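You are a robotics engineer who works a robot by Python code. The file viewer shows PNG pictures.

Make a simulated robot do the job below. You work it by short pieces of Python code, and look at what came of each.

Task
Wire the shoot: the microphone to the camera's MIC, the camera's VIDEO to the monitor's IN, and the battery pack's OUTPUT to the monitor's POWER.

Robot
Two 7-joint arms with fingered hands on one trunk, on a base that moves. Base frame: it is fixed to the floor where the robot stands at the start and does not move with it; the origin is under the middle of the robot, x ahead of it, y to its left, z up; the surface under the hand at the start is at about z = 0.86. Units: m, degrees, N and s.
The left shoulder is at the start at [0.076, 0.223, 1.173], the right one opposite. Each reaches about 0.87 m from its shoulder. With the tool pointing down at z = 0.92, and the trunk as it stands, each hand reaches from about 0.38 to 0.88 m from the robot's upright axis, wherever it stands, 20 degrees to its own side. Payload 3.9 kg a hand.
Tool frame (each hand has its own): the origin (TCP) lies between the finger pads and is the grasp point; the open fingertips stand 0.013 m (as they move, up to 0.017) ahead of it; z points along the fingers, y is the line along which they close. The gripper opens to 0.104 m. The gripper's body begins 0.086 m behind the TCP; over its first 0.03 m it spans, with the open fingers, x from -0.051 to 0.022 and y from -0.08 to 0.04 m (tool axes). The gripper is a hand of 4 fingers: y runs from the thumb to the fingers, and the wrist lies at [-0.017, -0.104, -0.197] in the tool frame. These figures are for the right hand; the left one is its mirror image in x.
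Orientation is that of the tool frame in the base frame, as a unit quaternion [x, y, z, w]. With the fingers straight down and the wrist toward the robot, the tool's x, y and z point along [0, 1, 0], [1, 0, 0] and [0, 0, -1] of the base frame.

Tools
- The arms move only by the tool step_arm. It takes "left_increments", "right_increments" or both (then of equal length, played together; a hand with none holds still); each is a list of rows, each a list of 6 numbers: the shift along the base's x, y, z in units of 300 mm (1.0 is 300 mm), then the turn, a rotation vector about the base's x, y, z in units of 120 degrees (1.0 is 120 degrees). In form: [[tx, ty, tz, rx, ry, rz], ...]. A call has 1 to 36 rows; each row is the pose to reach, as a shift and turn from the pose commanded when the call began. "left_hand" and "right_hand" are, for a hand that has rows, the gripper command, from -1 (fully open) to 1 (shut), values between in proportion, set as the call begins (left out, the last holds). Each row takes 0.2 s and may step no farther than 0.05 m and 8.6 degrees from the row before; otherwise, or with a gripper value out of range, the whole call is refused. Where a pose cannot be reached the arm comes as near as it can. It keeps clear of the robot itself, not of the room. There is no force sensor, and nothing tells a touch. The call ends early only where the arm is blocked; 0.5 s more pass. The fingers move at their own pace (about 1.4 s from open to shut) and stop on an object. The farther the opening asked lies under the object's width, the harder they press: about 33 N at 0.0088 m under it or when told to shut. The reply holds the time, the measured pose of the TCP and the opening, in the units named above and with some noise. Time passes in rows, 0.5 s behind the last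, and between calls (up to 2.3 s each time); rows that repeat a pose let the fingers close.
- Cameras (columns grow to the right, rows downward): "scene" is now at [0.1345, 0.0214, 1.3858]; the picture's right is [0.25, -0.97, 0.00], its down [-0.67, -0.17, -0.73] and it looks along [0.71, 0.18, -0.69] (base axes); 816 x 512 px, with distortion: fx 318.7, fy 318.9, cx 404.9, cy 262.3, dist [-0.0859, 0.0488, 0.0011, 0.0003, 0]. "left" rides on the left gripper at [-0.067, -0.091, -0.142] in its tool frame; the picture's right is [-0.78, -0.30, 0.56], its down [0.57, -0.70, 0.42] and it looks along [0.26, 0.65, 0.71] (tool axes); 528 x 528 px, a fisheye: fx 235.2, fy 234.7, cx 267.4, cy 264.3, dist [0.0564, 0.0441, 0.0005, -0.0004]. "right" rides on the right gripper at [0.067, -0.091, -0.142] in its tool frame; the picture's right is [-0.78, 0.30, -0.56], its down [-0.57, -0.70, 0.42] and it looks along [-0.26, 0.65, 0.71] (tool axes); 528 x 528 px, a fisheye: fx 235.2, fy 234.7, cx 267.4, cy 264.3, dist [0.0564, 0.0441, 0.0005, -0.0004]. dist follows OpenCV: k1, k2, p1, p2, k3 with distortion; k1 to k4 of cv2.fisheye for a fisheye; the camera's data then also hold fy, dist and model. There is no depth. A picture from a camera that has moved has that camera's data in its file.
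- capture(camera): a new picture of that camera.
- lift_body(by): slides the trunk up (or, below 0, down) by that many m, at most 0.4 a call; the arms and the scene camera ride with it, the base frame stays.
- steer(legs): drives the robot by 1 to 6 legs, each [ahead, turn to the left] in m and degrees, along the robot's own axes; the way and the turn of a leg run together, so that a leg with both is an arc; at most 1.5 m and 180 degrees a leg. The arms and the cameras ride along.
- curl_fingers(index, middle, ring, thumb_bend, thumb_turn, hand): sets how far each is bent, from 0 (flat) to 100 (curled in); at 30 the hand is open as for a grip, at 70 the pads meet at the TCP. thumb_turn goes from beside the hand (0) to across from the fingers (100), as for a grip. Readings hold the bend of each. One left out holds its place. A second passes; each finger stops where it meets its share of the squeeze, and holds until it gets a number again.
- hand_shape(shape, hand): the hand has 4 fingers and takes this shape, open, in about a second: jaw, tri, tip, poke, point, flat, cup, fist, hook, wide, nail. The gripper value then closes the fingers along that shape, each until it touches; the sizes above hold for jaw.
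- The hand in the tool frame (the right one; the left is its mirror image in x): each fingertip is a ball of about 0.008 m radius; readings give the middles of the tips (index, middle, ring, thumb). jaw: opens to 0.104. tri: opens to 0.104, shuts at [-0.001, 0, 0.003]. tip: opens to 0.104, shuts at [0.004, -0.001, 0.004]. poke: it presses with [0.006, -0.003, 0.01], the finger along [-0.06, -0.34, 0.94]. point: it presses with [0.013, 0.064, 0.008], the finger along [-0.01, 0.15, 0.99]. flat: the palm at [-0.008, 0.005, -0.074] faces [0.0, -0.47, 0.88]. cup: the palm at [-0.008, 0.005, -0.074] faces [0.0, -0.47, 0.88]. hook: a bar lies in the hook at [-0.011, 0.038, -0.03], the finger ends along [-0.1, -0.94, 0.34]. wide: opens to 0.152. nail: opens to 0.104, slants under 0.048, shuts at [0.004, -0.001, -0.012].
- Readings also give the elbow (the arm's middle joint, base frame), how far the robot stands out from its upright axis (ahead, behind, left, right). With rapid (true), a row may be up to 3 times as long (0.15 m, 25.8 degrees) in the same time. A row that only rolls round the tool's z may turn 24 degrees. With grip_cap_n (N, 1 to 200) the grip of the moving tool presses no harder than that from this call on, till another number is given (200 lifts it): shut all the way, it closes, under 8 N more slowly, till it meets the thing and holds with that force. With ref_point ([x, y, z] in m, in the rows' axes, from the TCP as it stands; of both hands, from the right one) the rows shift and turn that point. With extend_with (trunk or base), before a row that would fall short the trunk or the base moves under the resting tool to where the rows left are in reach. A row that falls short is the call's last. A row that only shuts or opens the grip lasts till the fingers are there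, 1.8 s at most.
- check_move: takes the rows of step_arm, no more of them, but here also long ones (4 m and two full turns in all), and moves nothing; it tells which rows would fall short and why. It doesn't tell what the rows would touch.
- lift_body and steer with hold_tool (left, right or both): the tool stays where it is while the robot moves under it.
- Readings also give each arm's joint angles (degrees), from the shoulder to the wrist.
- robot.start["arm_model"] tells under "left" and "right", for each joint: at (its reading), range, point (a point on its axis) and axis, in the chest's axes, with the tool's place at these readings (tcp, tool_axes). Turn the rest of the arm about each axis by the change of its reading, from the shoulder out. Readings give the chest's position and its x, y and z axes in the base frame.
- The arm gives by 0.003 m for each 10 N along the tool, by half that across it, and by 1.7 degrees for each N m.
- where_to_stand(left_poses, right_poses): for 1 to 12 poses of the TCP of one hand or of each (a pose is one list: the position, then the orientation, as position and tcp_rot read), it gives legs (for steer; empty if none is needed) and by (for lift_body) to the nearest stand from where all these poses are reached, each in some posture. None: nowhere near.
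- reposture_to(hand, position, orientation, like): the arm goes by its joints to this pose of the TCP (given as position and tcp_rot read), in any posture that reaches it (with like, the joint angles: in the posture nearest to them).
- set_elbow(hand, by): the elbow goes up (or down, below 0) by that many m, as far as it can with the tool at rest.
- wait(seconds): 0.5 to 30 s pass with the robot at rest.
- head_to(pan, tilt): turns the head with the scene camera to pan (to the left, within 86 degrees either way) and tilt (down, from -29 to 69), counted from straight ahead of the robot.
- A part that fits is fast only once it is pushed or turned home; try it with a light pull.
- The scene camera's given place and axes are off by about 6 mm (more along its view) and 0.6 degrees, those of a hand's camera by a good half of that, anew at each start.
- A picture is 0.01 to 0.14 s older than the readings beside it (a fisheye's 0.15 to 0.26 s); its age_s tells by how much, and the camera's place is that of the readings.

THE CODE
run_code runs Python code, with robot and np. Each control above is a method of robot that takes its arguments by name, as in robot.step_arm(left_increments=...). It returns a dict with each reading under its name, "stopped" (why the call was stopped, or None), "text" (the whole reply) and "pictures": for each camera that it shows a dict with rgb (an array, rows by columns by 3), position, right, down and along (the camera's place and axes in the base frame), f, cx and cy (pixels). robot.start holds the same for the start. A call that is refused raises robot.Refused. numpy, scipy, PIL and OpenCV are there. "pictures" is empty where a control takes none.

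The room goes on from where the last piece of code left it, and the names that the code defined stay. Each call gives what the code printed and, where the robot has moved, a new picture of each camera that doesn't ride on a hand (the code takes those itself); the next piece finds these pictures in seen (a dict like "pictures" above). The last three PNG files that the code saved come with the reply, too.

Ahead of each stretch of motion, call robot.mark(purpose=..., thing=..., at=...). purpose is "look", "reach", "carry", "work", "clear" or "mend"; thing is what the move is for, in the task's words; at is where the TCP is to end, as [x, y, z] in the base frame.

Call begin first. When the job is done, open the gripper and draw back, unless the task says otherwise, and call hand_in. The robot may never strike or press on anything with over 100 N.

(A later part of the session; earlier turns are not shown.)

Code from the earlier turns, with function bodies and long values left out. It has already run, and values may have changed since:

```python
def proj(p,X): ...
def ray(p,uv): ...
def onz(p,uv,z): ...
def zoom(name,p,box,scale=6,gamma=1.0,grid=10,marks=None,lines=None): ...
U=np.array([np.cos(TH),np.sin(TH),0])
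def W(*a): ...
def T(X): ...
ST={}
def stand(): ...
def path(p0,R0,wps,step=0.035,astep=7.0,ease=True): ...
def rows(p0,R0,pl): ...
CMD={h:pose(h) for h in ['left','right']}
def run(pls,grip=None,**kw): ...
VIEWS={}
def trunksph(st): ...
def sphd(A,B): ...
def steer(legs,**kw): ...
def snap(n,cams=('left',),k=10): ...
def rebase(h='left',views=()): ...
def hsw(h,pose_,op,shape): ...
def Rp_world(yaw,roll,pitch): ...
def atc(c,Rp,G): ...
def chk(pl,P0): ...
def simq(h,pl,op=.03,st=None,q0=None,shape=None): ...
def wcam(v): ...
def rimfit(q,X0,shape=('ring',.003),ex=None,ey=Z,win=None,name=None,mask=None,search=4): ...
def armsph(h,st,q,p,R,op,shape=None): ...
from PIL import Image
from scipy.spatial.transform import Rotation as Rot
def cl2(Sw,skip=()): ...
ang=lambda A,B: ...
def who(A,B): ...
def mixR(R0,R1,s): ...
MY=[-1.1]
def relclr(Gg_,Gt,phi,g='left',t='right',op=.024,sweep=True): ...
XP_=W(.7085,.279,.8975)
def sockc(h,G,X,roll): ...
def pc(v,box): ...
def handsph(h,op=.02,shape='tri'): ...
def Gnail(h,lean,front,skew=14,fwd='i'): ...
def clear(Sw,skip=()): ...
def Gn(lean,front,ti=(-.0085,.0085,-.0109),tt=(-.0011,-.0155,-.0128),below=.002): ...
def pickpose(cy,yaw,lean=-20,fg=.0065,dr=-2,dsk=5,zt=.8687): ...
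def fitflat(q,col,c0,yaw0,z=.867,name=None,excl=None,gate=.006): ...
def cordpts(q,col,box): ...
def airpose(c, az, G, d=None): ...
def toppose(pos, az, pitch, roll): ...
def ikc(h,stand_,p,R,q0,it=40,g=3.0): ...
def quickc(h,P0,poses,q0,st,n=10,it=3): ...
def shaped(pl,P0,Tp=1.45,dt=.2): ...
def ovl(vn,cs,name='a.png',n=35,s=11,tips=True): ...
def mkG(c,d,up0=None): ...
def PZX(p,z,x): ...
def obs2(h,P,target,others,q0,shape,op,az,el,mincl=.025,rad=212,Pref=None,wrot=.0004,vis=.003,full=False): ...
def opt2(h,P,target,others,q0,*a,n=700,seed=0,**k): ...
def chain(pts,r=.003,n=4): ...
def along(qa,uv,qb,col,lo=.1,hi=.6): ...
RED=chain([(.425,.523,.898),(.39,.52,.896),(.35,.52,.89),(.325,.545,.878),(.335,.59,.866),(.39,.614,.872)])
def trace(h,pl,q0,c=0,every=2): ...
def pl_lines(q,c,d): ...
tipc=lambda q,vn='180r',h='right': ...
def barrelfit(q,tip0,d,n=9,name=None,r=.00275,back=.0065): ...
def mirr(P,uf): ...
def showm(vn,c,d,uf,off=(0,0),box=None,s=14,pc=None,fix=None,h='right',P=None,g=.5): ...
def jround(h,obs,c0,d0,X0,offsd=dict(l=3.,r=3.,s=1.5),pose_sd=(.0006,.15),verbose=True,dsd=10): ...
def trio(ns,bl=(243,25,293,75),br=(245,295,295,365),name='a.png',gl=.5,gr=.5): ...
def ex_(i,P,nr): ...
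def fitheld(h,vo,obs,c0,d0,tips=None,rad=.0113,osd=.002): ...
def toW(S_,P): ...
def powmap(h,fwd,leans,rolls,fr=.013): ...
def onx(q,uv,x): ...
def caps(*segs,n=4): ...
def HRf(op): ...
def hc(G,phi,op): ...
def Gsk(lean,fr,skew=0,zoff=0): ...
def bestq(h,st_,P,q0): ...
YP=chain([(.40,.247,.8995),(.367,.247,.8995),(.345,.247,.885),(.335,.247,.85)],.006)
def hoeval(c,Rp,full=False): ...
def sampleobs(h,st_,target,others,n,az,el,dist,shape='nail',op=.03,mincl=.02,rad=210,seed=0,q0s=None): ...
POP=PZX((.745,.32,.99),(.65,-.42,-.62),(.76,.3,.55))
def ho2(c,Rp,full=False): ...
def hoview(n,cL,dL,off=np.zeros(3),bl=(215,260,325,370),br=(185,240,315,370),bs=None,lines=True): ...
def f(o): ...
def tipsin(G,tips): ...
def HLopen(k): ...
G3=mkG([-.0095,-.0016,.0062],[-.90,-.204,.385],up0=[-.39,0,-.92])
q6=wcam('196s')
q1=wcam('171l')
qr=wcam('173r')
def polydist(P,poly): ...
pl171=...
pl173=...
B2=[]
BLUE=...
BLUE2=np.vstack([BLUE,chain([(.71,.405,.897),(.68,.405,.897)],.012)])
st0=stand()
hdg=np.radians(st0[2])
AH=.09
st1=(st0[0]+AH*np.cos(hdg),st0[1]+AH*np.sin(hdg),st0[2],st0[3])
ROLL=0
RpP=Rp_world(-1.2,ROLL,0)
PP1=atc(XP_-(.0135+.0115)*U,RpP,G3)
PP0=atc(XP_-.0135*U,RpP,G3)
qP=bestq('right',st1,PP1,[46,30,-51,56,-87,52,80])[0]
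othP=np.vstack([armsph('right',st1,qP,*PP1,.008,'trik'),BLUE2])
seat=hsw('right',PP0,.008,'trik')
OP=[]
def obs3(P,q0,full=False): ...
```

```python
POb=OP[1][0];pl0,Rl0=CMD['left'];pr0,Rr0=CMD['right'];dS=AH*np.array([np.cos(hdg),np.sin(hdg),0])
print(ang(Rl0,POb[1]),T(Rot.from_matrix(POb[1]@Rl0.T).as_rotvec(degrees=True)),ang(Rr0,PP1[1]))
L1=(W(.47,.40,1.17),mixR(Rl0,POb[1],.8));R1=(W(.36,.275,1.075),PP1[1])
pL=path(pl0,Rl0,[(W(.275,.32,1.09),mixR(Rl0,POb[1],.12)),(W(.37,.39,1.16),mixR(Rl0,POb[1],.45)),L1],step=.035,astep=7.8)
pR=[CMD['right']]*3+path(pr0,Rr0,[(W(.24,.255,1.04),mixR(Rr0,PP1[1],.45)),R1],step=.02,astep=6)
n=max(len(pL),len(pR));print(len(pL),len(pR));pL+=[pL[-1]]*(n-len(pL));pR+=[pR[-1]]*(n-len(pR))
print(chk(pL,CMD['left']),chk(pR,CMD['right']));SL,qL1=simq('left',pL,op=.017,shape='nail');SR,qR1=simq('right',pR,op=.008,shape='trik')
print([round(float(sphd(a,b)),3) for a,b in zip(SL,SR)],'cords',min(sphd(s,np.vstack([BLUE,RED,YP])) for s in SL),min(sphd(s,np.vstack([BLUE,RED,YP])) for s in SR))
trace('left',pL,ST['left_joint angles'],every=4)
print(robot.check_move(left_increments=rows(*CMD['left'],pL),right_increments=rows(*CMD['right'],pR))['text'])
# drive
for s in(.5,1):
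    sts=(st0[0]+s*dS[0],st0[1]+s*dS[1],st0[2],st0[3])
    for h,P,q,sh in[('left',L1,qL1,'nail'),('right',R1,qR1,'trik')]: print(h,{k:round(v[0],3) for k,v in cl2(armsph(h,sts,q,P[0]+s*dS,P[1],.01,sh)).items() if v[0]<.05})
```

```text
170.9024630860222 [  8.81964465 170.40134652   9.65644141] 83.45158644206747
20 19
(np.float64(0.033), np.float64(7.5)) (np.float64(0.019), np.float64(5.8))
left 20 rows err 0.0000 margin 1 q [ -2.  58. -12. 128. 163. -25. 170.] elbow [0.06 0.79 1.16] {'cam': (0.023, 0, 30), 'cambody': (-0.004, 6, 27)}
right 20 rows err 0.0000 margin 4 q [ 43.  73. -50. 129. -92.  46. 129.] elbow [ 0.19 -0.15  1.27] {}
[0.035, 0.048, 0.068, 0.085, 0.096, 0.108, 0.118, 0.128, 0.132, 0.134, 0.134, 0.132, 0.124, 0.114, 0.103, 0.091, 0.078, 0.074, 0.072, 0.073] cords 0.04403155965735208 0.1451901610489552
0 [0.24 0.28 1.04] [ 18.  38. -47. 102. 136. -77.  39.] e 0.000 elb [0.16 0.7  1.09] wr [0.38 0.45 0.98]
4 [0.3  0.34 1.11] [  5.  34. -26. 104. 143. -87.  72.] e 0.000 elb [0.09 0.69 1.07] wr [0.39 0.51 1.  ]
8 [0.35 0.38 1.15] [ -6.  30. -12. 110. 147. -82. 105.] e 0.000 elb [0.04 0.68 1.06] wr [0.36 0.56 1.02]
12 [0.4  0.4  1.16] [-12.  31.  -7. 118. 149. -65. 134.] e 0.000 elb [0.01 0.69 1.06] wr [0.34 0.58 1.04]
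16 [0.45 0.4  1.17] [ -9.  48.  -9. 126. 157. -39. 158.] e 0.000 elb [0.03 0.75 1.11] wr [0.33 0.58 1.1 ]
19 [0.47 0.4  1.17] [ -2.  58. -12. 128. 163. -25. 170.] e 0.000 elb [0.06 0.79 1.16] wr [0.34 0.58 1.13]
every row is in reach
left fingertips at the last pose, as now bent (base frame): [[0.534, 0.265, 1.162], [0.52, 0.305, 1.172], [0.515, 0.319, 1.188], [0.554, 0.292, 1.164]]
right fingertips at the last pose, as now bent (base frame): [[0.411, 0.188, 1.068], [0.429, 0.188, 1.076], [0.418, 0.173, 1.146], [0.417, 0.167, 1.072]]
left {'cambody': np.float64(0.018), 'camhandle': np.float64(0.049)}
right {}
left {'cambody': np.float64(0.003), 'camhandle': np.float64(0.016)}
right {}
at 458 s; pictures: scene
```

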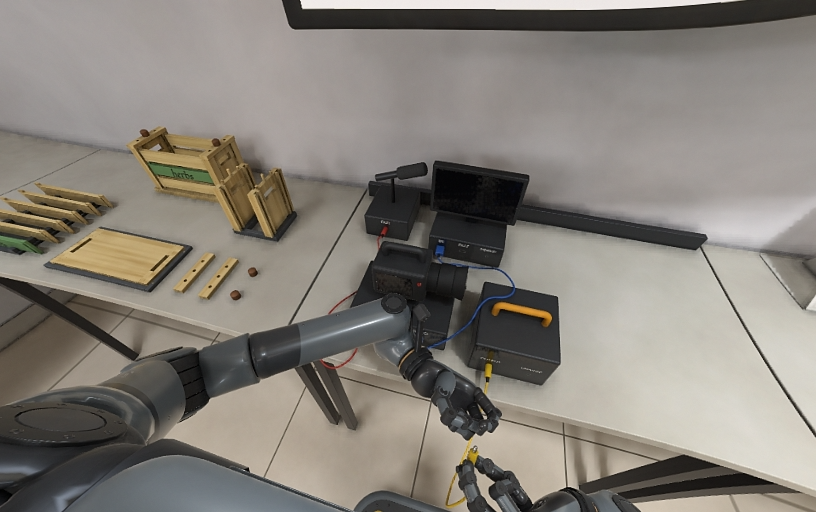

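```python
rv=Rot.from_matrix(POb[1]@Rl0.T).as_rotvec();rv=rv-2*np.pi*rv/np.linalg.norm(rv);RL=lambda s:Rot.from_rotvec(rv*s).as_matrix()@Rl0
L1=(W(.49,.39,1.17),RL(.82));R1=(W(.41,.28,1.075),PP1[1])
pL=path(pl0,Rl0,[(W(.27,.315,1.07),RL(.1)),(W(.32,.37,1.10),RL(.3)),(W(.40,.40,1.13),RL(.55)),L1],step=.035,astep=7.8)
pR=[CMD['right']]*4+path(pr0,Rr0,[(W(.27,.245,1.04),mixR(Rr0,PP1[1],.4)),R1],step=.02,astep=6)
n=max(len(pL),len(pR));print(len(pL),len(pR));pL+=[pL[-1]]*(n-len(pL));pR+=[pR[-1]]*(n-len(pR))
print(chk(pL,CMD['left']),chk(pR,CMD['right']));SL,qL1=simq('left',pL,op=.017,shape='nail');SR,qR1=simq('right',pR,op=.008,shape='trik')
print([round(float(sphd(a,b)),3) for a,b in zip(SL,SR)],'cords',min(sphd(s,np.vstack([BLUE,RED,YP])) for s in SL),min(sphd(s,np.vstack([BLUE,RED,YP])) for s in SR))
trace('left',pL,ST['left_joint angles'],every=3);trace('right',pR,ST['right_joint angles'],every=3)
print(robot.check_move(left_increments=rows(*CMD['left'],pL),right_increments=rows(*CMD['right'],pR))['text'])
for s in(.5,1):
    sts=(st0[0]+s*dS[0],st0[1]+s*dS[1],st0[2],st0[3])
    for h,P,q,sh in[('left',L1,qL1,'nail'),('right',R1,qR1,'trik')]: print(h,{k:round(v[0],3) for k,v in cl2(armsph(h,sts,q,P[0]+s*dS,P[1],.01,sh)).items() if v[0]<.05})
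```

```text
22 20
(np.float64(0.029), np.float64(7.6)) (np.float64(0.019), np.float64(5.8))
left 22 rows err 0.0000 margin 9 q [ 27.  73. -27. 135.  85. -32. -36.] elbow [0.16 0.8  1.24] {'cambody': (-0.002, 2, 30), 'camhandle': (0.017, 3, 30)}
right 22 rows err 0.0001 margin 10 q [ 53.  71. -60. 119. -85.  44. 123.] elbow [ 0.22 -0.14  1.29] {}
[0.041, 0.066, 0.093, 0.113, 0.124, 0.129, 0.133, 0.137, 0.141, 0.142, 0.142, 0.139, 0.132, 0.123, 0.113, 0.103, 0.092, 0.08, 0.071, 0.068, 0.07, 0.071] cords 0.05517259889699091 0.11606835760083936
0 [0.24 0.28 1.04] [ 21.  40. -49. 103. 134. -75.  34.] e 0.000 elb [0.17 0.7  1.1 ] wr [0.39 0.45 1.  ]
3 [0.28 0.33 1.08] [ 28.  50. -43. 111. 133. -76.  26.] e 0.000 elb [0.19 0.74 1.15] wr [0.44 0.49 1.09]
6 [0.31 0.36 1.1 ] [ 33.  59. -39. 116. 130. -74.  14.] e 0.000 elb [0.2  0.76 1.2 ] wr [0.45 0.52 1.17]
9 [0.35 0.38 1.11] [ 36.  65. -36. 121. 125. -68.   2.] e 0.000 elb [0.2  0.78 1.23] wr [0.45 0.54 1.23]
12 [0.38 0.4  1.12] [ 35.  70. -32. 126. 118. -61.  -9.] e 0.000 elb [0.18 0.79 1.25] wr [0.44 0.55 1.27]
15 [0.42 0.4  1.14] [ 32.  74. -27. 131. 109. -52. -21.] e 0.000 elb [0.17 0.8  1.26] wr [0.42 0.56 1.29]
18 [0.46 0.4  1.16] [ 28.  74. -26. 134.  96. -40. -30.] e 0.000 elb [0.16 0.81 1.26] wr [0.41 0.56 1.3 ]
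21 [0.49 0.39 1.17] [ 27.  73. -27. 135.  85. -32. -36.] e 0.000 elb [0.16 0.8  1.24] wr [0.4  0.56 1.29]
0 [0.2  0.27 1.  ] [-31.  40. -33. 106. -42.  80. -27.] e 0.000 elb [-0.09 -0.07  1.11] wr [0.18 0.06 0.95]
3 [0.2  0.27 1.  ] [-31.  40. -33. 106. -42.  80. -27.] e 0.000 elb [-0.09 -0.07  1.11] wr [0.18 0.06 0.95]
6 [0.23 0.25 1.02] [-35.  47. -26. 117. -42.  67. -13.] e 0.000 elb [-0.1  -0.09  1.14] wr [0.19 0.03 1.01]
9 [0.27 0.24 1.04] [-33.  56. -22. 127. -45.  49.   8.] e 0.000 elb [-0.08 -0.13  1.17] wr [0.21 0.03 1.08]
12 [0.31 0.25 1.05] [-17.  70. -26. 133. -54.  29.  40.] e 0.000 elb [ 0.   -0.17  1.2 ] wr [0.25 0.07 1.15]
15 [0.36 0.27 1.07] [ 28.  82. -51. 131. -72.  24.  91.] e 0.000 elb [ 0.13 -0.18  1.28] wr [0.3  0.11 1.22]
18 [0.4  0.28 1.07] [ 51.  72. -60. 121. -85.  41. 121.] e 0.000 elb [ 0.21 -0.14  1.29] wr [0.36 0.16 1.26]
21 [0.41 0.28 1.08] [ 53.  71. -60. 119. -85.  44. 123.] e 0.000 elb [ 0.22 -0.14  1.29] wr [0.37 0.17 1.26]
every row is in reach
left fingertips at the last pose, as now bent (base frame): [[0.553, 0.248, 1.181], [0.561, 0.281, 1.209], [0.575, 0.289, 1.223], [0.567, 0.278, 1.173]]
right fingertips at the last pose, as now bent (base frame): [[0.461, 0.18, 1.068], [0.478, 0.18, 1.076], [0.468, 0.166, 1.146], [0.466, 0.159, 1.072]]
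left {}
right {'lens': np.float64(0.046)}
left {}
right {'lens': np.float64(0.034)}
at 458 s; pictures: scene
```

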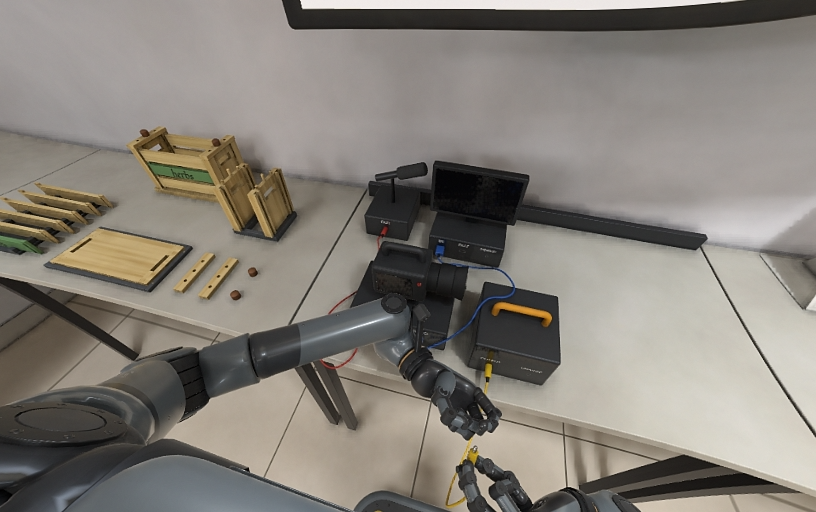

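```python
pL=path(pl0,Rl0,[(W(.232,.315,1.10),RL(.07)),(W(.27,.365,1.14),RL(.28)),(W(.385,.395,1.145),RL(.56)),L1],step=.035,astep=7.8)
pR=[CMD['right']]*5+path(pr0,Rr0,[(W(.27,.245,1.04),mixR(Rr0,PP1[1],.4)),R1],step=.02,astep=6)
n=max(len(pL),len(pR));print(len(pL),len(pR));pL+=[pL[-1]]*(n-len(pL));pR+=[pR[-1]]*(n-len(pR))
print(chk(pL,CMD['left']),chk(pR,CMD['right']));SL,qL1=simq('left',pL,op=.017,shape='nail');SR,qR1=simq('right',pR,op=.008,shape='trik')
print([round(float(sphd(a,b)),3) for a,b in zip(SL,SR)],'trunk',min(sphd(s[:-4],trunksph(st0)) for s in SL),{k:round(min(cl2(s)[k][0] for s in SL),3) for k in('cam','cambody','camhandle','lens','cabinet')})
print(robot.check_move(left_increments=rows(*CMD['left'],pL),right_increments=rows(*CMD['right'],pR))['text'])
def stretch2(L1_,R1_,gap=.014):
    Pp=atc(XP_-(.0135+.0095+gap)*U,RpP,G3)
    r_=path(*R1_,[(W(.60,.282,1.065),Pp[1]),(W(T(Pp[0])[0]-.003,.279,.985),Pp[1]),Pp],step=.024)
    l_=[L1_]*3+path(*L1_,[(W(.66,.365,1.13),mixR(L1_[1],POb[1],.6)),(W(.725,.32,1.07),POb[1]),POb],step=.02,astep=5)
    n=max(len(l_),len(r_));print(len(l_),len(r_));return l_+[l_[-1]]*(n-len(l_)),r_+[r_[-1]]*(n-len(r_))
l2,r2=stretch2((L1[0]+dS,L1[1]),(R1[0]+dS,R1[1]))
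SL,_=simq('left',l2,op=.017,shape='nail',st=st1,q0=qL1);SR,_=simq('right',r2,op=.008,shape='trik',st=st1,q0=qR1);print([round(float(sphd(a,b)),3) for a,b in zip(SL,SR)])
```

```text
23 21
(np.float64(0.034), np.float64(7.5)) (np.float64(0.019), np.float64(5.8))
left 23 rows err 0.0000 margin 9 q [ 26.  72. -26. 135.  85. -33. -36.] elbow [0.15 0.8  1.24] {}
right 23 rows err 0.0001 margin 10 q [ 53.  71. -60. 119. -85.  44. 123.] elbow [ 0.22 -0.14  1.29] {}
[0.031, 0.043, 0.069, 0.088, 0.108, 0.124, 0.131, 0.135, 0.137, 0.139, 0.136, 0.131, 0.126, 0.121, 0.114, 0.106, 0.097, 0.088, 0.075, 0.068, 0.067, 0.07, 0.071] trunk 0.13964615760409066 {'cam': np.float64(0.034), 'cambody': np.float64(0.041), 'camhandle': np.float64(0.066), 'lens': np.float64(0.057), 'cabinet': np.float64(0.083)}
every row is in reach
left fingertips at the last pose, as now bent (base frame): [[0.553, 0.248, 1.181], [0.561, 0.281, 1.209], [0.575, 0.289, 1.223], [0.567, 0.278, 1.173]]
right fingertips at the last pose, as now bent (base frame): [[0.461, 0.18, 1.068], [0.478, 0.18, 1.076], [0.468, 0.166, 1.146], [0.466, 0.159, 1.072]]
18 15
left 18 rows err 0.0000 margin 9 q [  36.   30.  -39.   87.  104.  -19. -117.] elbow [0.33 0.65 1.12] {'cambody': (0.002, 11, 27), 'camhandle': (0.01, 9, 27), 'screen': (0.02, 17, 6)}
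right 18 rows err 0.0001 margin 27 q [ 47.  39. -63.  66. -75.  42.  82.] elbow [ 0.35 -0.04  1.17] {'bat': (0.019, 14, 27)}
[0.065, 0.055, 0.048, 0.045, 0.04, 0.037, 0.037, 0.037, 0.038, 0.042, 0.049, 0.054, 0.056, 0.053, 0.048, 0.04, 0.036, 0.032]
at 458 s; pictures: scene
```

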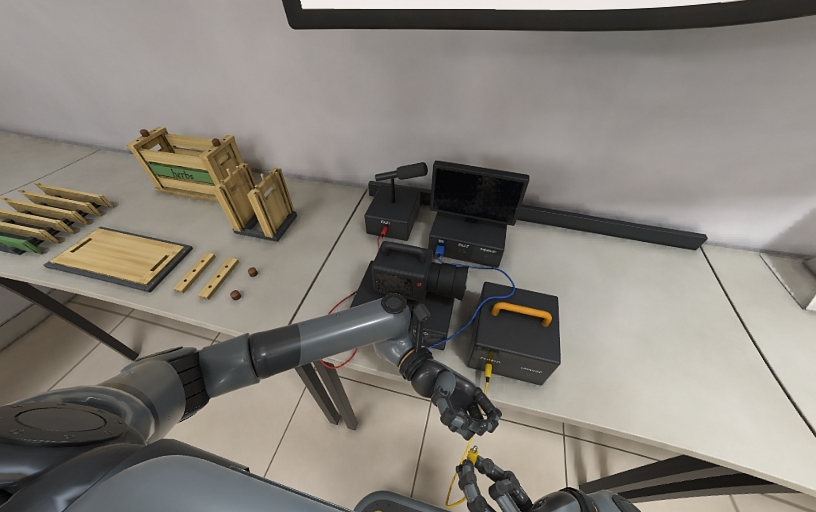

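```python
robot.mark(purpose='carry',thing="the power lead to the monitor's POWER",at=PP0[0].round(4).tolist())
run({'left':pL,'right':pR})
snap('197',('scene','left','right'),8);print(ST['right_fingertips'])
zoom('a.png',VIEWS['197r'],(0,0,528,528),2,.7);Image.fromarray(np.hstack([zoom(None,VIEWS[n+'r'],(240,285,300,345),12,.6,grid=10) for n in('196','197')])).save('b.png')
```

```text
left t 462.7 uvz [0.488  0.3902 1.1693] err mm [-2.   0.2 -0.7] rot err [0.15 0.03 0.11] open 0.0186 q [19.8, 60.9, -18.0, 135.1, 80.1, -43.3, -37.7] elbow [0.15 0.78 1.18] chest z 1.3114
right t 462.7 uvz [0.4098 0.2795 1.0747] err mm [-0.2 -0.5 -0.3] rot err [ 0.11 -0.03 -0.  ] open 0.0033 q [54.4, 71.2, -61.3, 119.3, -85.1, 42.8, 123.2] elbow [ 0.22 -0.14  1.29] chest z 1.3114
["left joints allow a turn about the tool's z of: [230.0, -110.0]", "right joints allow a turn about the tool's z of: [30.0, -290.0]"]
[[0.0083, 0.0098, 0.0043], [-0.0109, 0.0113, 0.0039], [-0.0305, -0.004, -0.064], [-0.0002, -0.0108, 0.0027]]
at 463 s; pictures: scene, a.png, b.png
```

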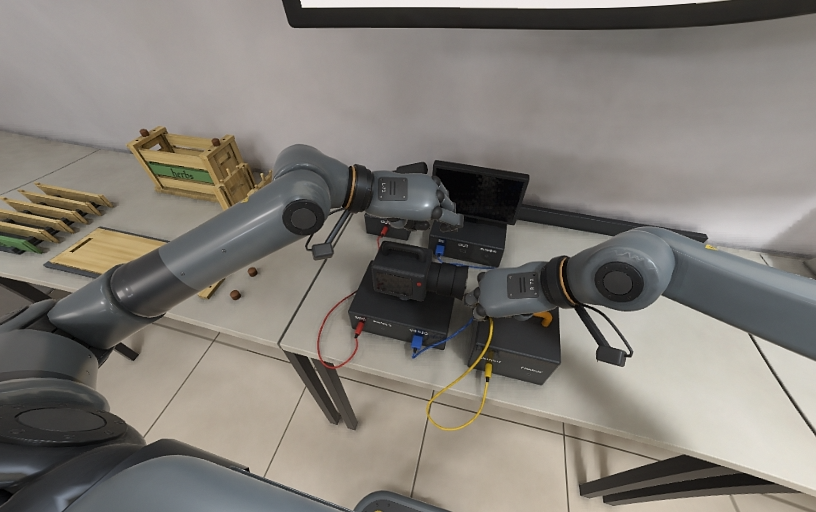

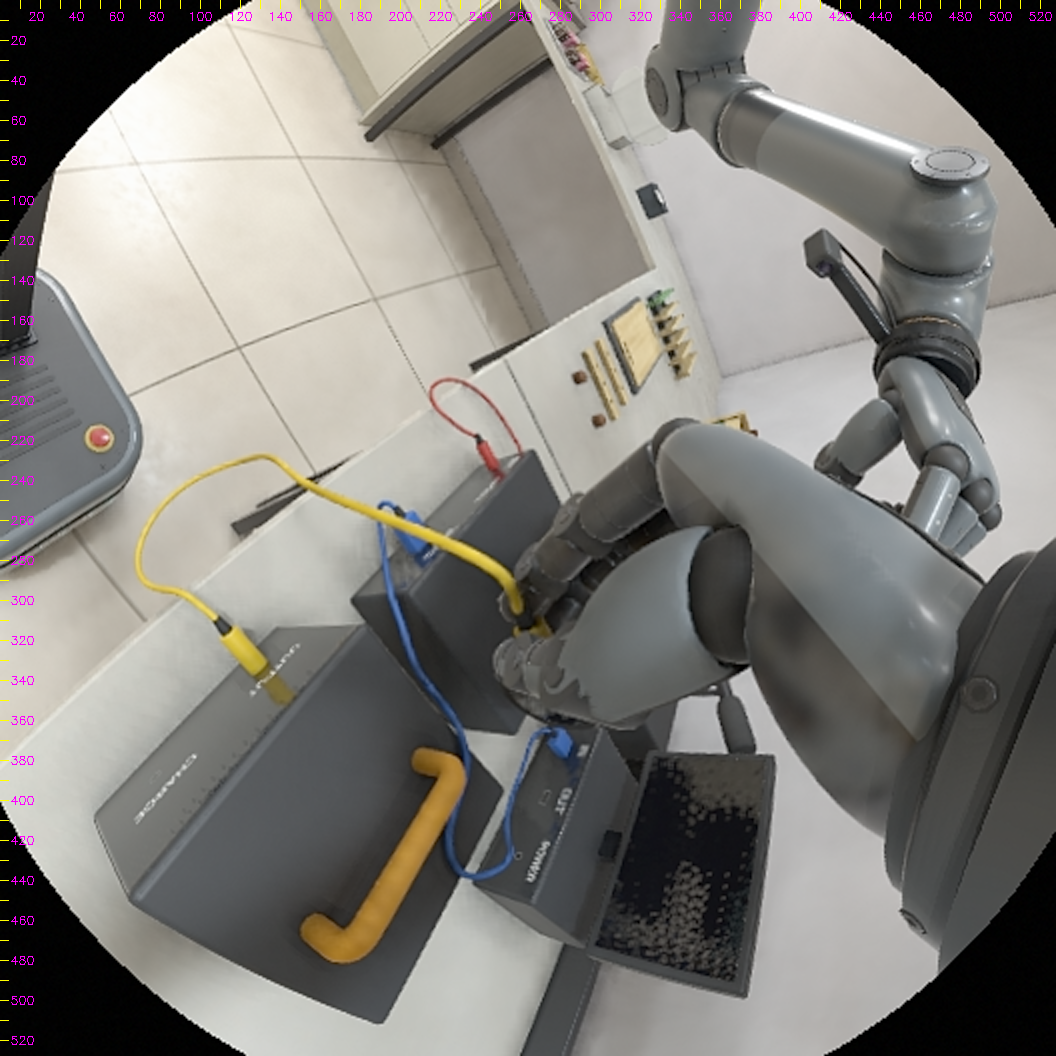

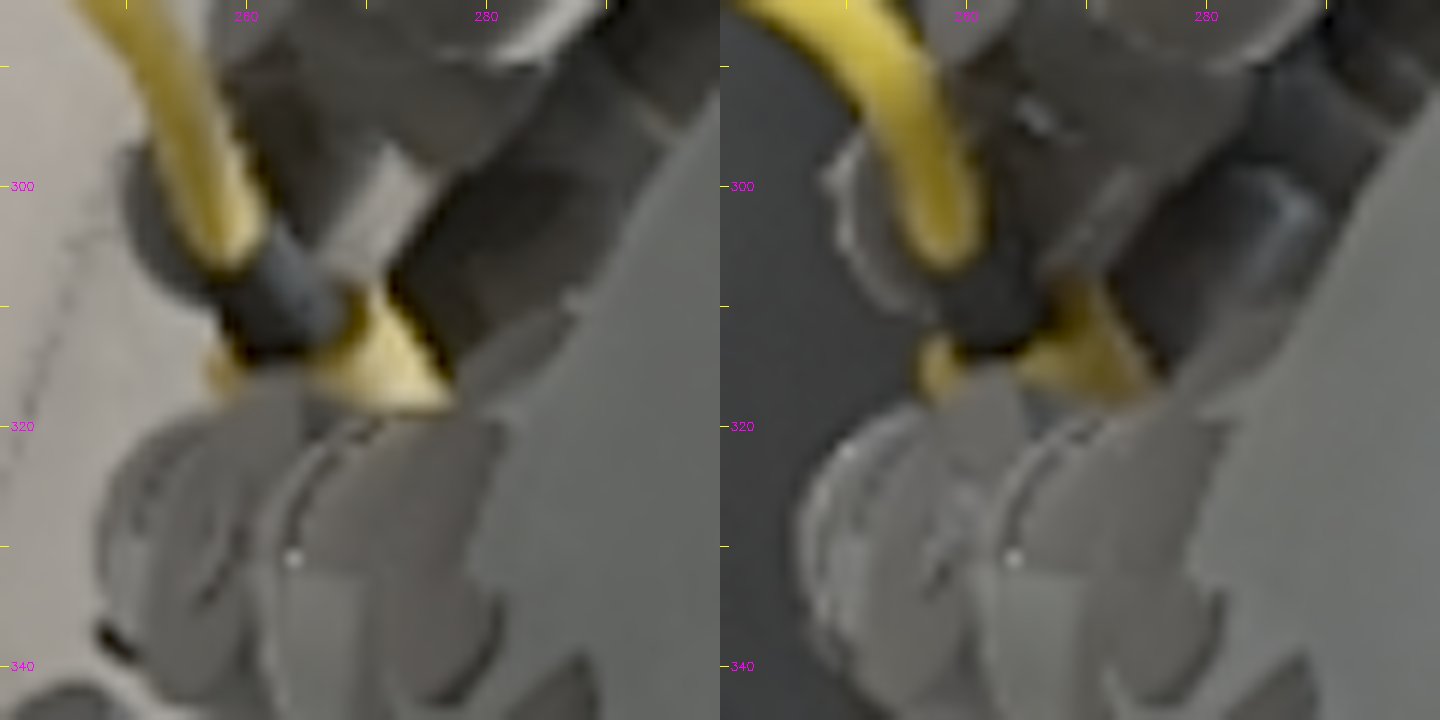

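```python
import inspect
print(st0,st1,AH)
Rz=np.eye(3)
hd=np.radians(st0[2]);sh=AH*np.array([np.cos(hd),np.sin(hd),0])
L1_=(CMD['left'][0]+sh,CMD['left'][1]);R1_=(CMD['right'][0]+sh,CMD['right'][1])
print(T(L1_[0]),T(R1_[0]))
def stretch2(L1_,R1_,gap=.014,lv=None,delay=3):
    Pp=atc(XP_-(.0135+.0095+gap)*U,RpP,G3)
    r_=path(*R1_,[(W(.60,.282,1.065),Pp[1]),(W(T(Pp[0])[0]-.003,.279,.985),Pp[1]),Pp],step=.024)
    lv=lv or [(W(.69,.345,1.17),mixR(L1_[1],POb[1],.6)),(W(.742,.305,1.11),POb[1])]
    l_=[L1_]*delay+path(*L1_,lv+[POb],step=.022,astep=5.5)
    n=max(len(l_),len(r_));print(len(l_),len(r_));return l_+[l_[-1]]*(n-len(l_)),r_+[r_[-1]]*(n-len(r_))
def both(l_,r_,st,opl=.018,opr=.02):
    SL,ql=simq('left',l_,opl,st);SR,qr=simq('right',r_,opr,st)
    d=[round(float(sphd(a_,b_)[0] if isinstance(sphd(a_,b_),tuple) else sphd(a_,b_)),3) for a_,b_ in zip(SL,SR)];print('L-R',d)
    return SL,SR
l2,r2=stretch2(L1_,R1_)
SL,SR=both(l2,r2,st1)
for i,s_ in enumerate(SL): print(i,T(l2[i][0]).round(3),{k:round(float(v[0]),3) for k,v in cl2(s_).items() if v[0]<.035})
```

```text
(0.0493, 0.319, np.float64(-14.79080481094952), 1.3126) (np.float64(0.13631779345339076), np.float64(0.2960238466556514), np.float64(-14.79080481094952), 1.3126) 0.09
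[0.5799967  0.38922906 1.17      ] [0.4999967  0.27922906 1.075     ]
19 15
left 19 rows err 0.0001 margin 10 q [  34.   27.  -36.   87.   99.  -21. -116.] elbow [0.32 0.64 1.11] {'camhandle': (0.019, 18, 33), 'screen': (0.019, 18, 6)}
right 19 rows err 0.0001 margin 27 q [ 48.  39. -64.  66. -74.  42.  82.] elbow [ 0.36 -0.04  1.18] {'bat': (0.019, 14, 27)}
L-R [0.065, 0.054, 0.048, 0.045, 0.042, 0.043, 0.051, 0.061, 0.073, 0.082, 0.087, 0.087, 0.087, 0.081, 0.071, 0.06, 0.048, 0.037, 0.032]
0 [0.58  0.389 1.17 ] {}
1 [0.58  0.389 1.17 ] {}
2 [0.58  0.389 1.17 ] {}
3 [0.59  0.386 1.17 ] {}
4 [0.609 0.38  1.17 ] {}
5 [0.628 0.374 1.17 ] {}
6 [0.647 0.366 1.17 ] {}
7 [0.665 0.358 1.17 ] {}
8 [0.683 0.349 1.17 ] {}
9 [0.7   0.339 1.168] {}
10 [0.714 0.33  1.157] {}
11 [0.726 0.321 1.143] {}
12 [0.735 0.313 1.127] {}
13 [0.742 0.305 1.11 ] {'screen': 0.031}
14 [0.746 0.297 1.092] {'screen': 0.027}
15 [0.75  0.29  1.074] {'screen': 0.023}
16 [0.752 0.284 1.055] {'camhandle': 0.031, 'screen': 0.021}
17 [0.753 0.281 1.043] {'camhandle': 0.023, 'screen': 0.02}
18 [0.754 0.279 1.037] {'camhandle': 0.019, 'screen': 0.019}
at 463 s; pictures: none, as the robot has not moved
```

```python
robot.mark(purpose='carry',thing="yellow lead's plug to the monitor's POWER",at=[float(x) for x in atc(XP_-.037*U,RpP,G3)[0]])
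r=steer([[0.09,0]])
st=stand();print(st,st1)
snap('198',('scene','left','right'))
rebase('left',['198l']);rebase('right',['198r'])
print(T(CMD['left'][0]),T(CMD['right'][0]))
```

```text
base [0.0593 0.3215] -0.3999999999999986
left t 464.4 uvz [0.5797 0.3892 1.1694] err mm [-3.1 -1.3 -0.6] rot err [0.12 0.05 0.02] open 0.0186 q [19.9, 60.9, -18.0, 135.1, 80.2, -43.3, -37.6] elbow [0.24 0.79 1.19] chest z 1.3114
(0.1378, 0.295, np.float64(-14.785265148891183), 1.3114) (np.float64(0.13631779345339076), np.float64(0.2960238466556514), np.float64(-14.79080481094952), 1.3126)
rebase [-5.8 -1.4  0.2] [ 0.21 -0.04  0.01]
rebase [-3.9 -1.   0.3] [-0.01 -0.16 -0.27]
[0.57710506 0.3890435  1.17023043] [0.49940915 0.27922228 1.07527263]
at 465 s; pictures: scene
```

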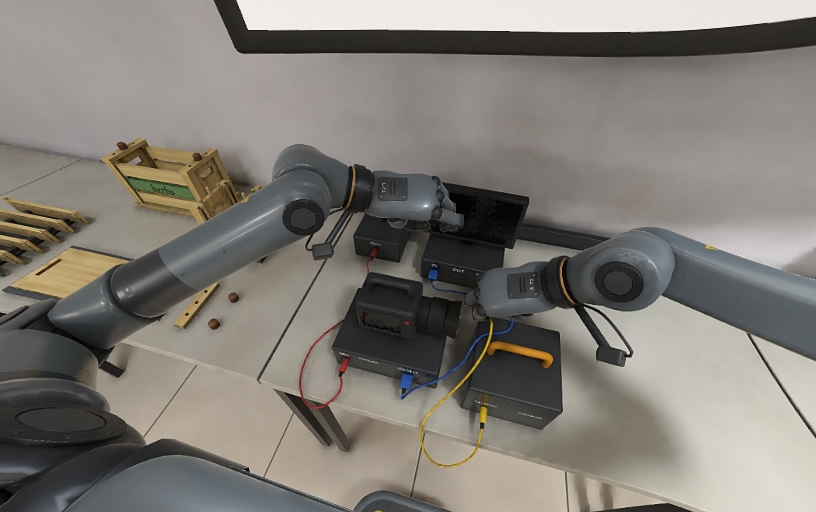

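```python
Image.fromarray(np.hstack([zoom(None,VIEWS['197r'],(200,240,340,380),5,.5,grid=20),zoom(None,VIEWS['198r'],(200,240,340,380),5,.5,grid=20)])).save('a.png')
Image.fromarray(zoom(None,VIEWS['198s'],(380,200,600,480),4,.6,grid=20,marks=[proj(VIEWS['198s'],XP_)[0]])).save('b.png')
Image.fromarray(VIEWS['198l']['rgb']).resize((1056,1056)).save('c.png')
l2,r2=stretch2(CMD['left'],CMD['right']);SL,SR=both(l2,r2,st)
print(chk(l2,CMD['left']),chk(r2,CMD['right']))
print(robot.check_move(left_increments=rows(*CMD['left'],l2),right_increments=rows(*CMD['right'],r2))['text'])
```

```text
19 15
left 19 rows err 0.0001 margin 8 q [  34.   28.  -37.   88.   99.  -20. -115.] elbow [0.32 0.64 1.11] {'camhandle': (0.019, 18, 33), 'screen': (0.019, 18, 6)}
right 19 rows err 0.0001 margin 27 q [ 48.  40. -64.  67. -74.  42.  83.] elbow [ 0.36 -0.04  1.18] {'bat': (0.019, 14, 27)}
L-R [0.064, 0.053, 0.047, 0.045, 0.042, 0.044, 0.051, 0.061, 0.074, 0.082, 0.088, 0.088, 0.088, 0.081, 0.072, 0.061, 0.048, 0.037, 0.032]
(np.float64(0.02), np.float64(3.9)) (np.float64(0.022), np.float64(0.0))
every row is in reach
left fingertips at the last pose, as now bent (base frame): [[0.781, 0.078, 1.039], [0.775, 0.115, 1.061], [0.78, 0.126, 1.079], [0.799, 0.106, 1.034]]
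right fingertips at the last pose, as now bent (base frame): [[0.705, 0.116, 0.892], [0.722, 0.116, 0.9], [0.712, 0.102, 0.97], [0.71, 0.095, 0.896]]
at 465 s; pictures: scene, a.png, b.png, c.png
```

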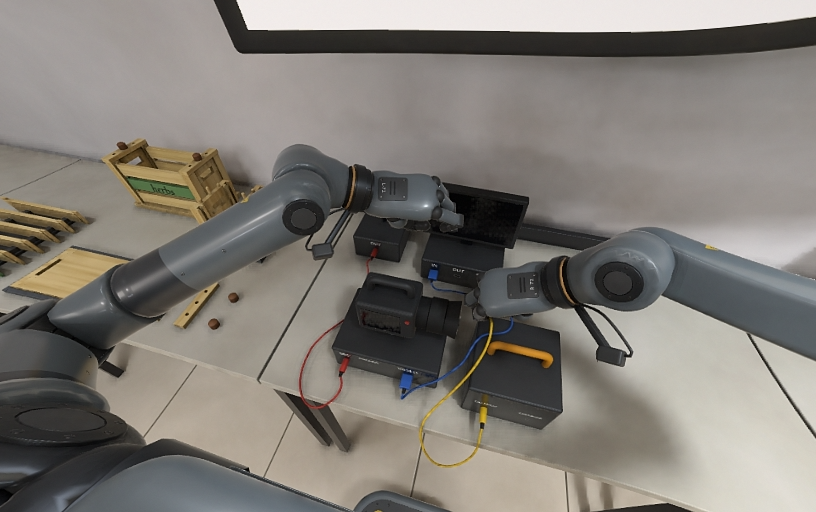

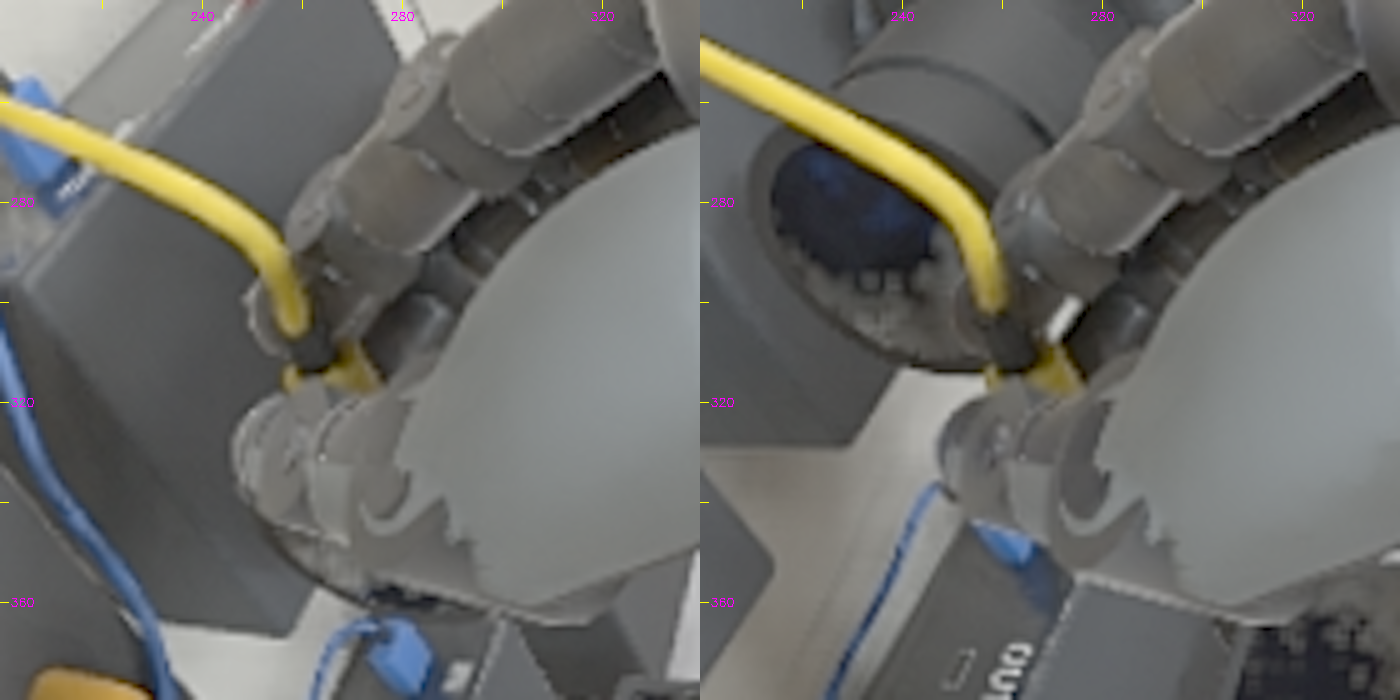

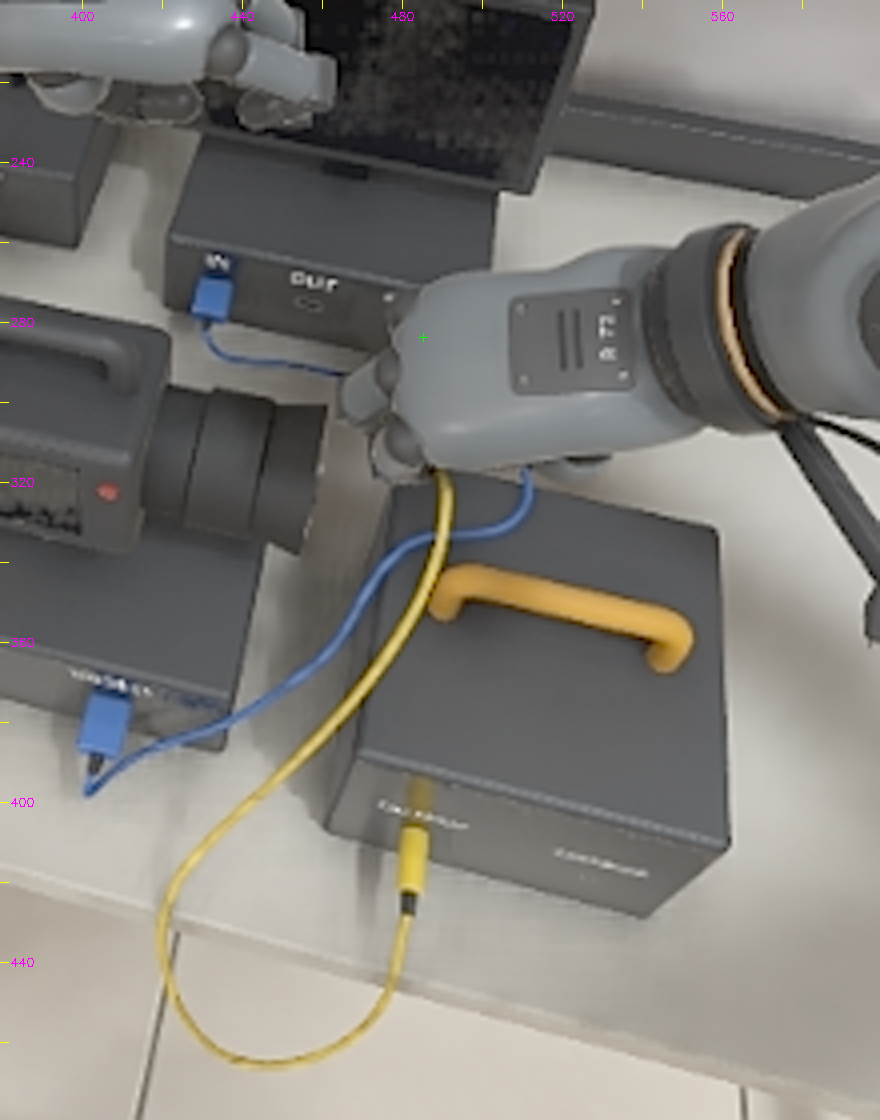

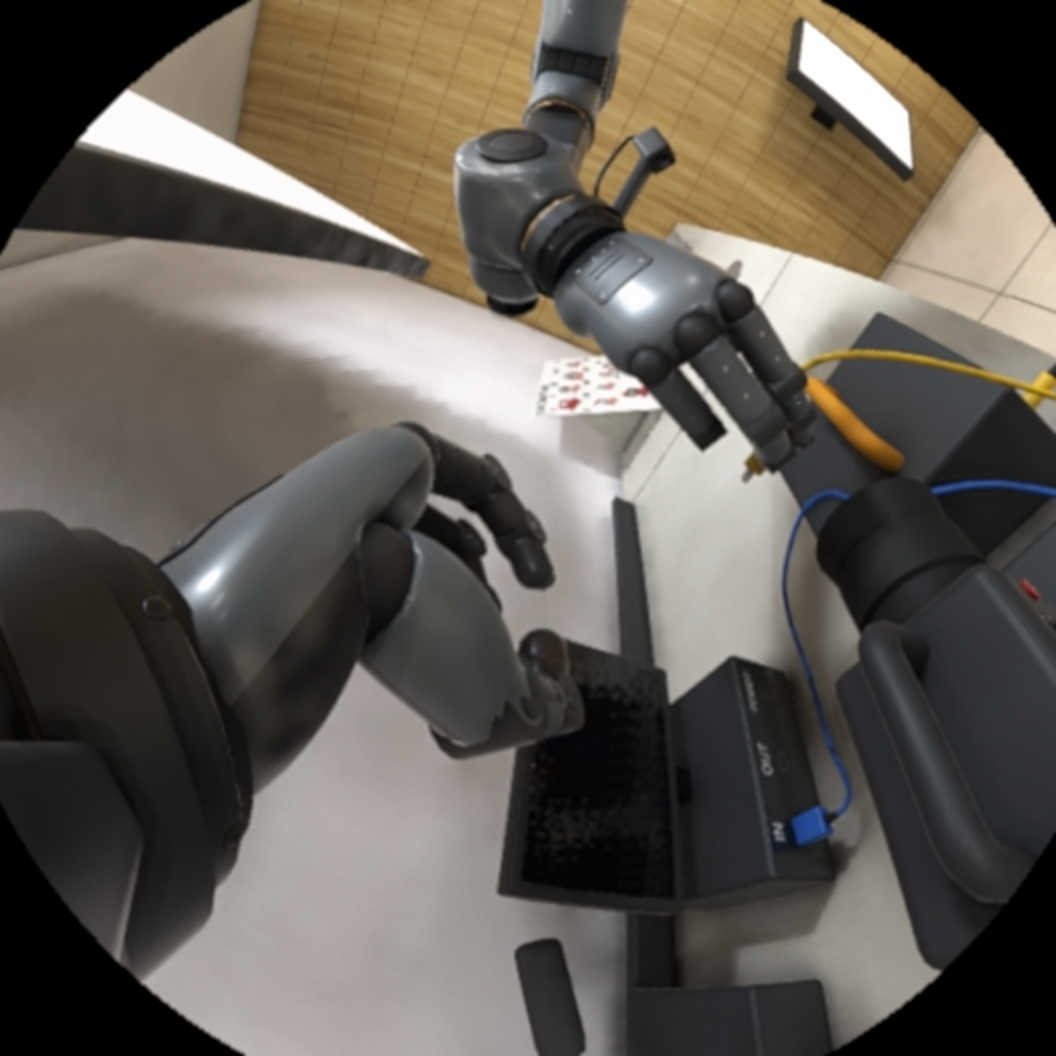

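```python
for i in range(len(r2)): print(i,T(r2[i][0]).round(3),T(l2[i][0]).round(3))
K=11
r=run({'left':l2[:K],'right':r2[:K]})
snap('199',('scene','left','right'))
Image.fromarray(zoom(None,VIEWS['199r'],(160,200,400,440),4,.5,grid=20)).save('a.png')
Image.fromarray(zoom(None,VIEWS['199l'],(280,150,528,400),4,.5,grid=20)).save('b.png')
```

```text
0 [0.51  0.28  1.075] [0.577 0.389 1.17 ]
1 [0.532 0.281 1.074] [0.577 0.389 1.17 ]
2 [0.553 0.281 1.073] [0.577 0.389 1.17 ]
3 [0.575 0.282 1.07 ] [0.587 0.386 1.17 ]
4 [0.596 0.282 1.066] [0.606 0.38  1.17 ]
5 [0.615 0.282 1.057] [0.626 0.374 1.17 ]
6 [0.631 0.281 1.042] [0.645 0.367 1.17 ]
7 [0.643 0.28  1.024] [0.663 0.359 1.17 ]
8 [0.653 0.279 1.005] [0.681 0.35  1.17 ]
9 [0.657 0.279 0.984] [0.699 0.34  1.168]
10 [0.659 0.279 0.962] [0.713 0.33  1.158]
11 [0.66  0.279 0.941] [0.725 0.322 1.144]
12 [0.66  0.279 0.919] [0.735 0.314 1.128]
13 [0.66  0.279 0.906] [0.742 0.305 1.111]
14 [0.66  0.279 0.899] [0.746 0.297 1.093]
15 [0.66  0.279 0.899] [0.75  0.29  1.074]
16 [0.66  0.279 0.899] [0.752 0.284 1.055]
17 [0.66  0.279 0.899] [0.753 0.281 1.043]
18 [0.66  0.279 0.899] [0.754 0.279 1.037]
left t 467.3 uvz [0.7141 0.3324 1.1578] err mm [0.9 2.  0.1] rot err [ 0.14 -0.   -0.05] open 0.0186 q [34.2, 44.0, -33.1, 110.5, 74.6, -27.7, -67.8] elbow [0.32 0.71 1.15] chest z 1.311
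right t 467.3 uvz [0.6586 0.2792 0.9612] err mm [ 0.   0.5 -0.9] rot err [ 0.16 -0.14 -0.11] open 0.0033 q [51.9, 45.4, -63.3, 74.8, -75.4, 44.7, 90.7] elbow [ 0.36 -0.06  1.2 ] chest z 1.311
["left joints allow a turn about the tool's z of: [260.0, -60.0]", "right joints allow a turn about the tool's z of: [30.0, -60.0]"]
at 467 s; pictures: scene, a.png, b.png
```

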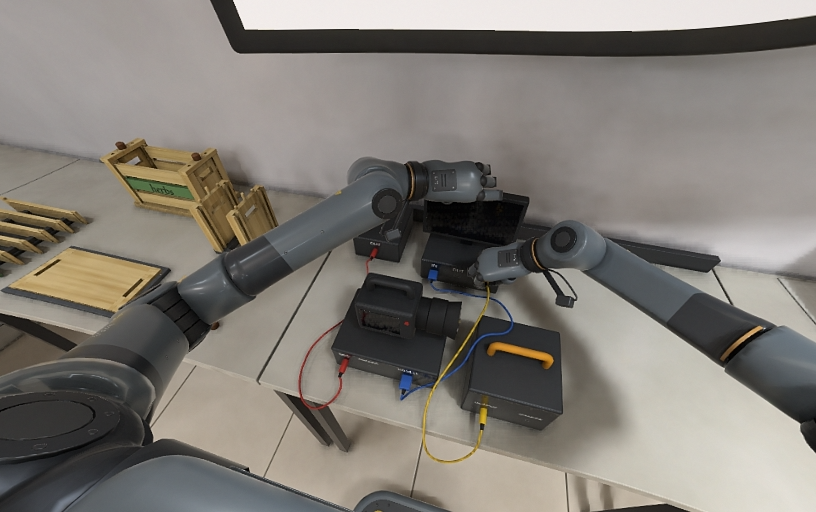

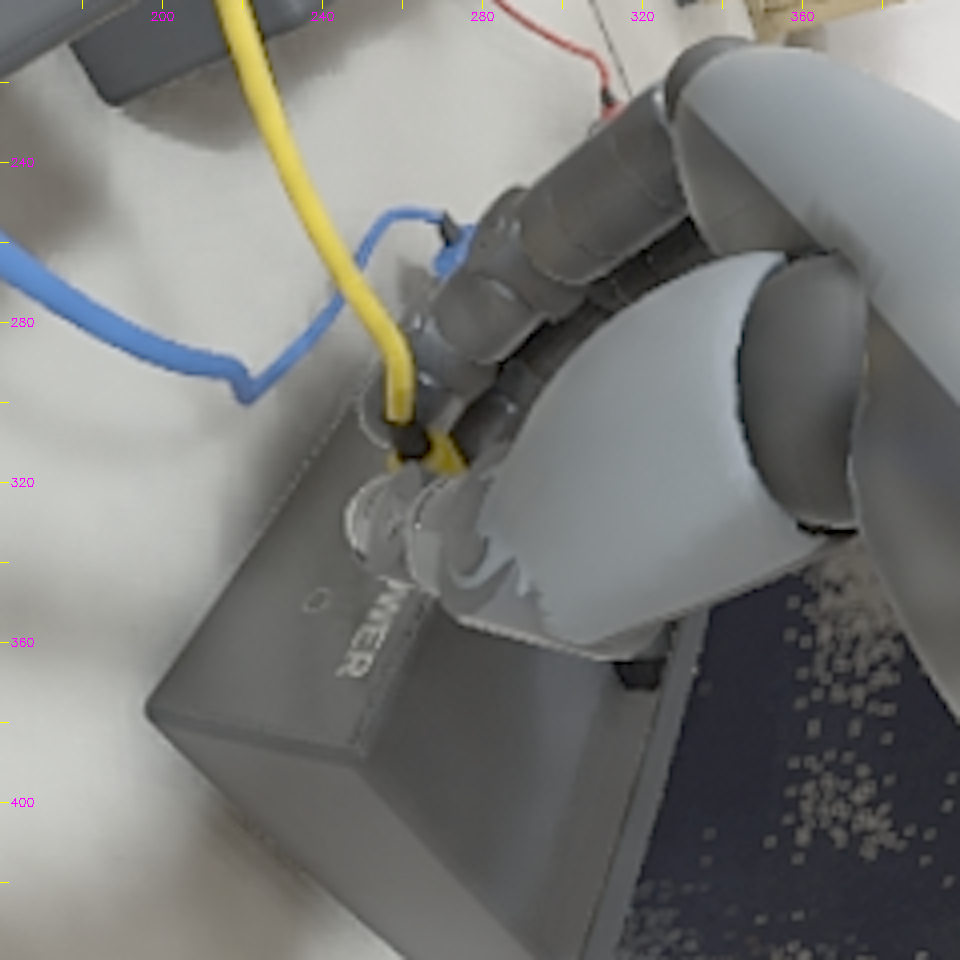

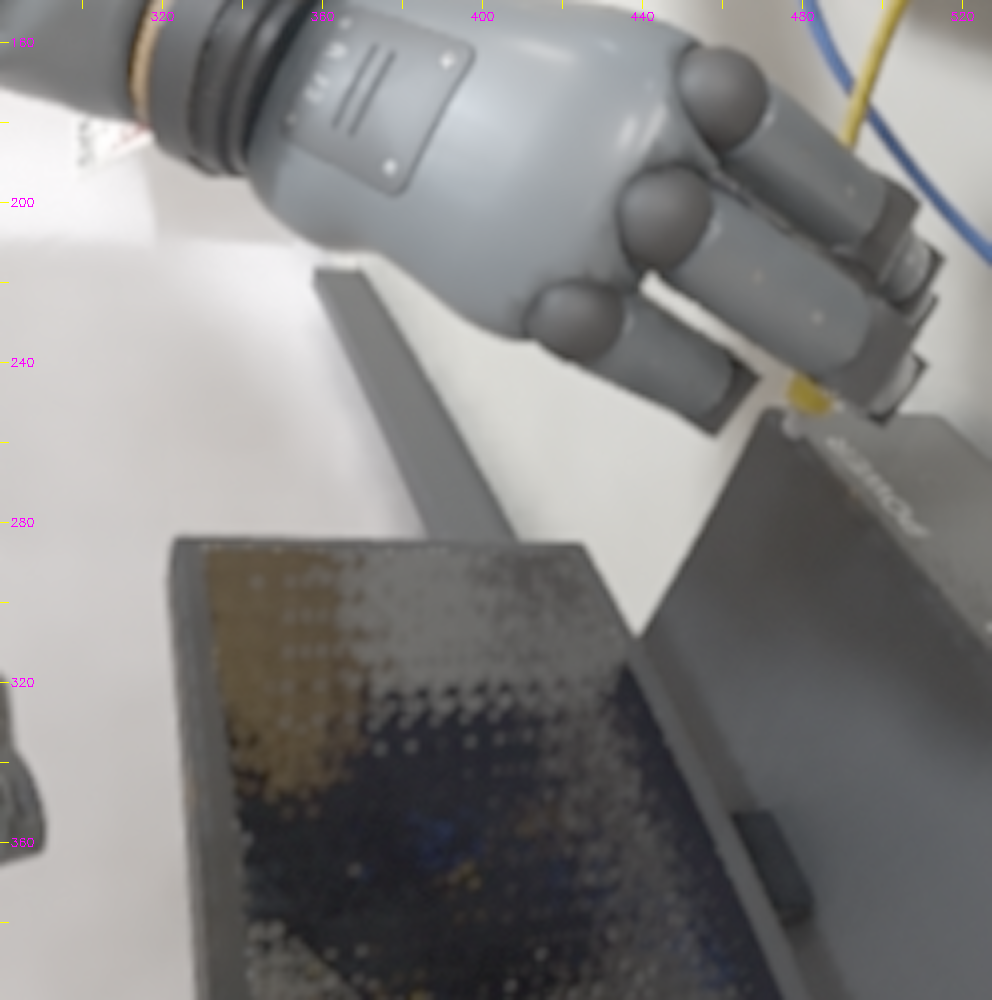

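```python
qr_=wcam('199r');print(proj(qr_,XP_))
pr=rimfit(dict(qr_,rgbf=VIEWS['199r']['rgbf'],rgb=VIEWS['199r']['rgb']) if 'rgbf' not in qr_ else qr_,XP_,('ring',.0036))
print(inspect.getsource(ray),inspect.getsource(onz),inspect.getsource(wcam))
c3,d3=G3['c'],G3['Rp'][:,0]
Image.fromarray(showm('199l',c3,d3,.7085,box=(460,225,510,275),s=14)).save('a.png')
Image.fromarray(showm('199r',c3,d3,.7085,box=(225,290,295,360),s=11)).save('b.png')
```

```text
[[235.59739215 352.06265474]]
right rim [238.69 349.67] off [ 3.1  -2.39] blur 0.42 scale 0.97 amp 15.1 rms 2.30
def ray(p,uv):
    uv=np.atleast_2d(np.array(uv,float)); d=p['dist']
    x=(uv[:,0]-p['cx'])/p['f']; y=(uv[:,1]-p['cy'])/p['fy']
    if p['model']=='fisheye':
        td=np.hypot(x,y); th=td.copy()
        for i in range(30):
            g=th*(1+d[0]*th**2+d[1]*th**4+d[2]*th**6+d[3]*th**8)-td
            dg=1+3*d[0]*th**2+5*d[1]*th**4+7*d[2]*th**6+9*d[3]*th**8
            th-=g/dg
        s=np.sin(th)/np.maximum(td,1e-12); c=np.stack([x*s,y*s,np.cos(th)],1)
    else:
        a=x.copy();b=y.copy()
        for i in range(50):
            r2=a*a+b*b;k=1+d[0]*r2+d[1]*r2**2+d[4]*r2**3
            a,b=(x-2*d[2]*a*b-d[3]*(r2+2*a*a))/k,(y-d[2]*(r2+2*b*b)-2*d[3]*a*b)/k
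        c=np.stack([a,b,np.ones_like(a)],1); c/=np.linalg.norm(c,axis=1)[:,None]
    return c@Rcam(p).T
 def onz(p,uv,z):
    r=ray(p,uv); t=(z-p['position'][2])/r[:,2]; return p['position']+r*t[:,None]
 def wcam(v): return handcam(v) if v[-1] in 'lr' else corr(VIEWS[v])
at 467 s; pictures: a.png, b.png
```

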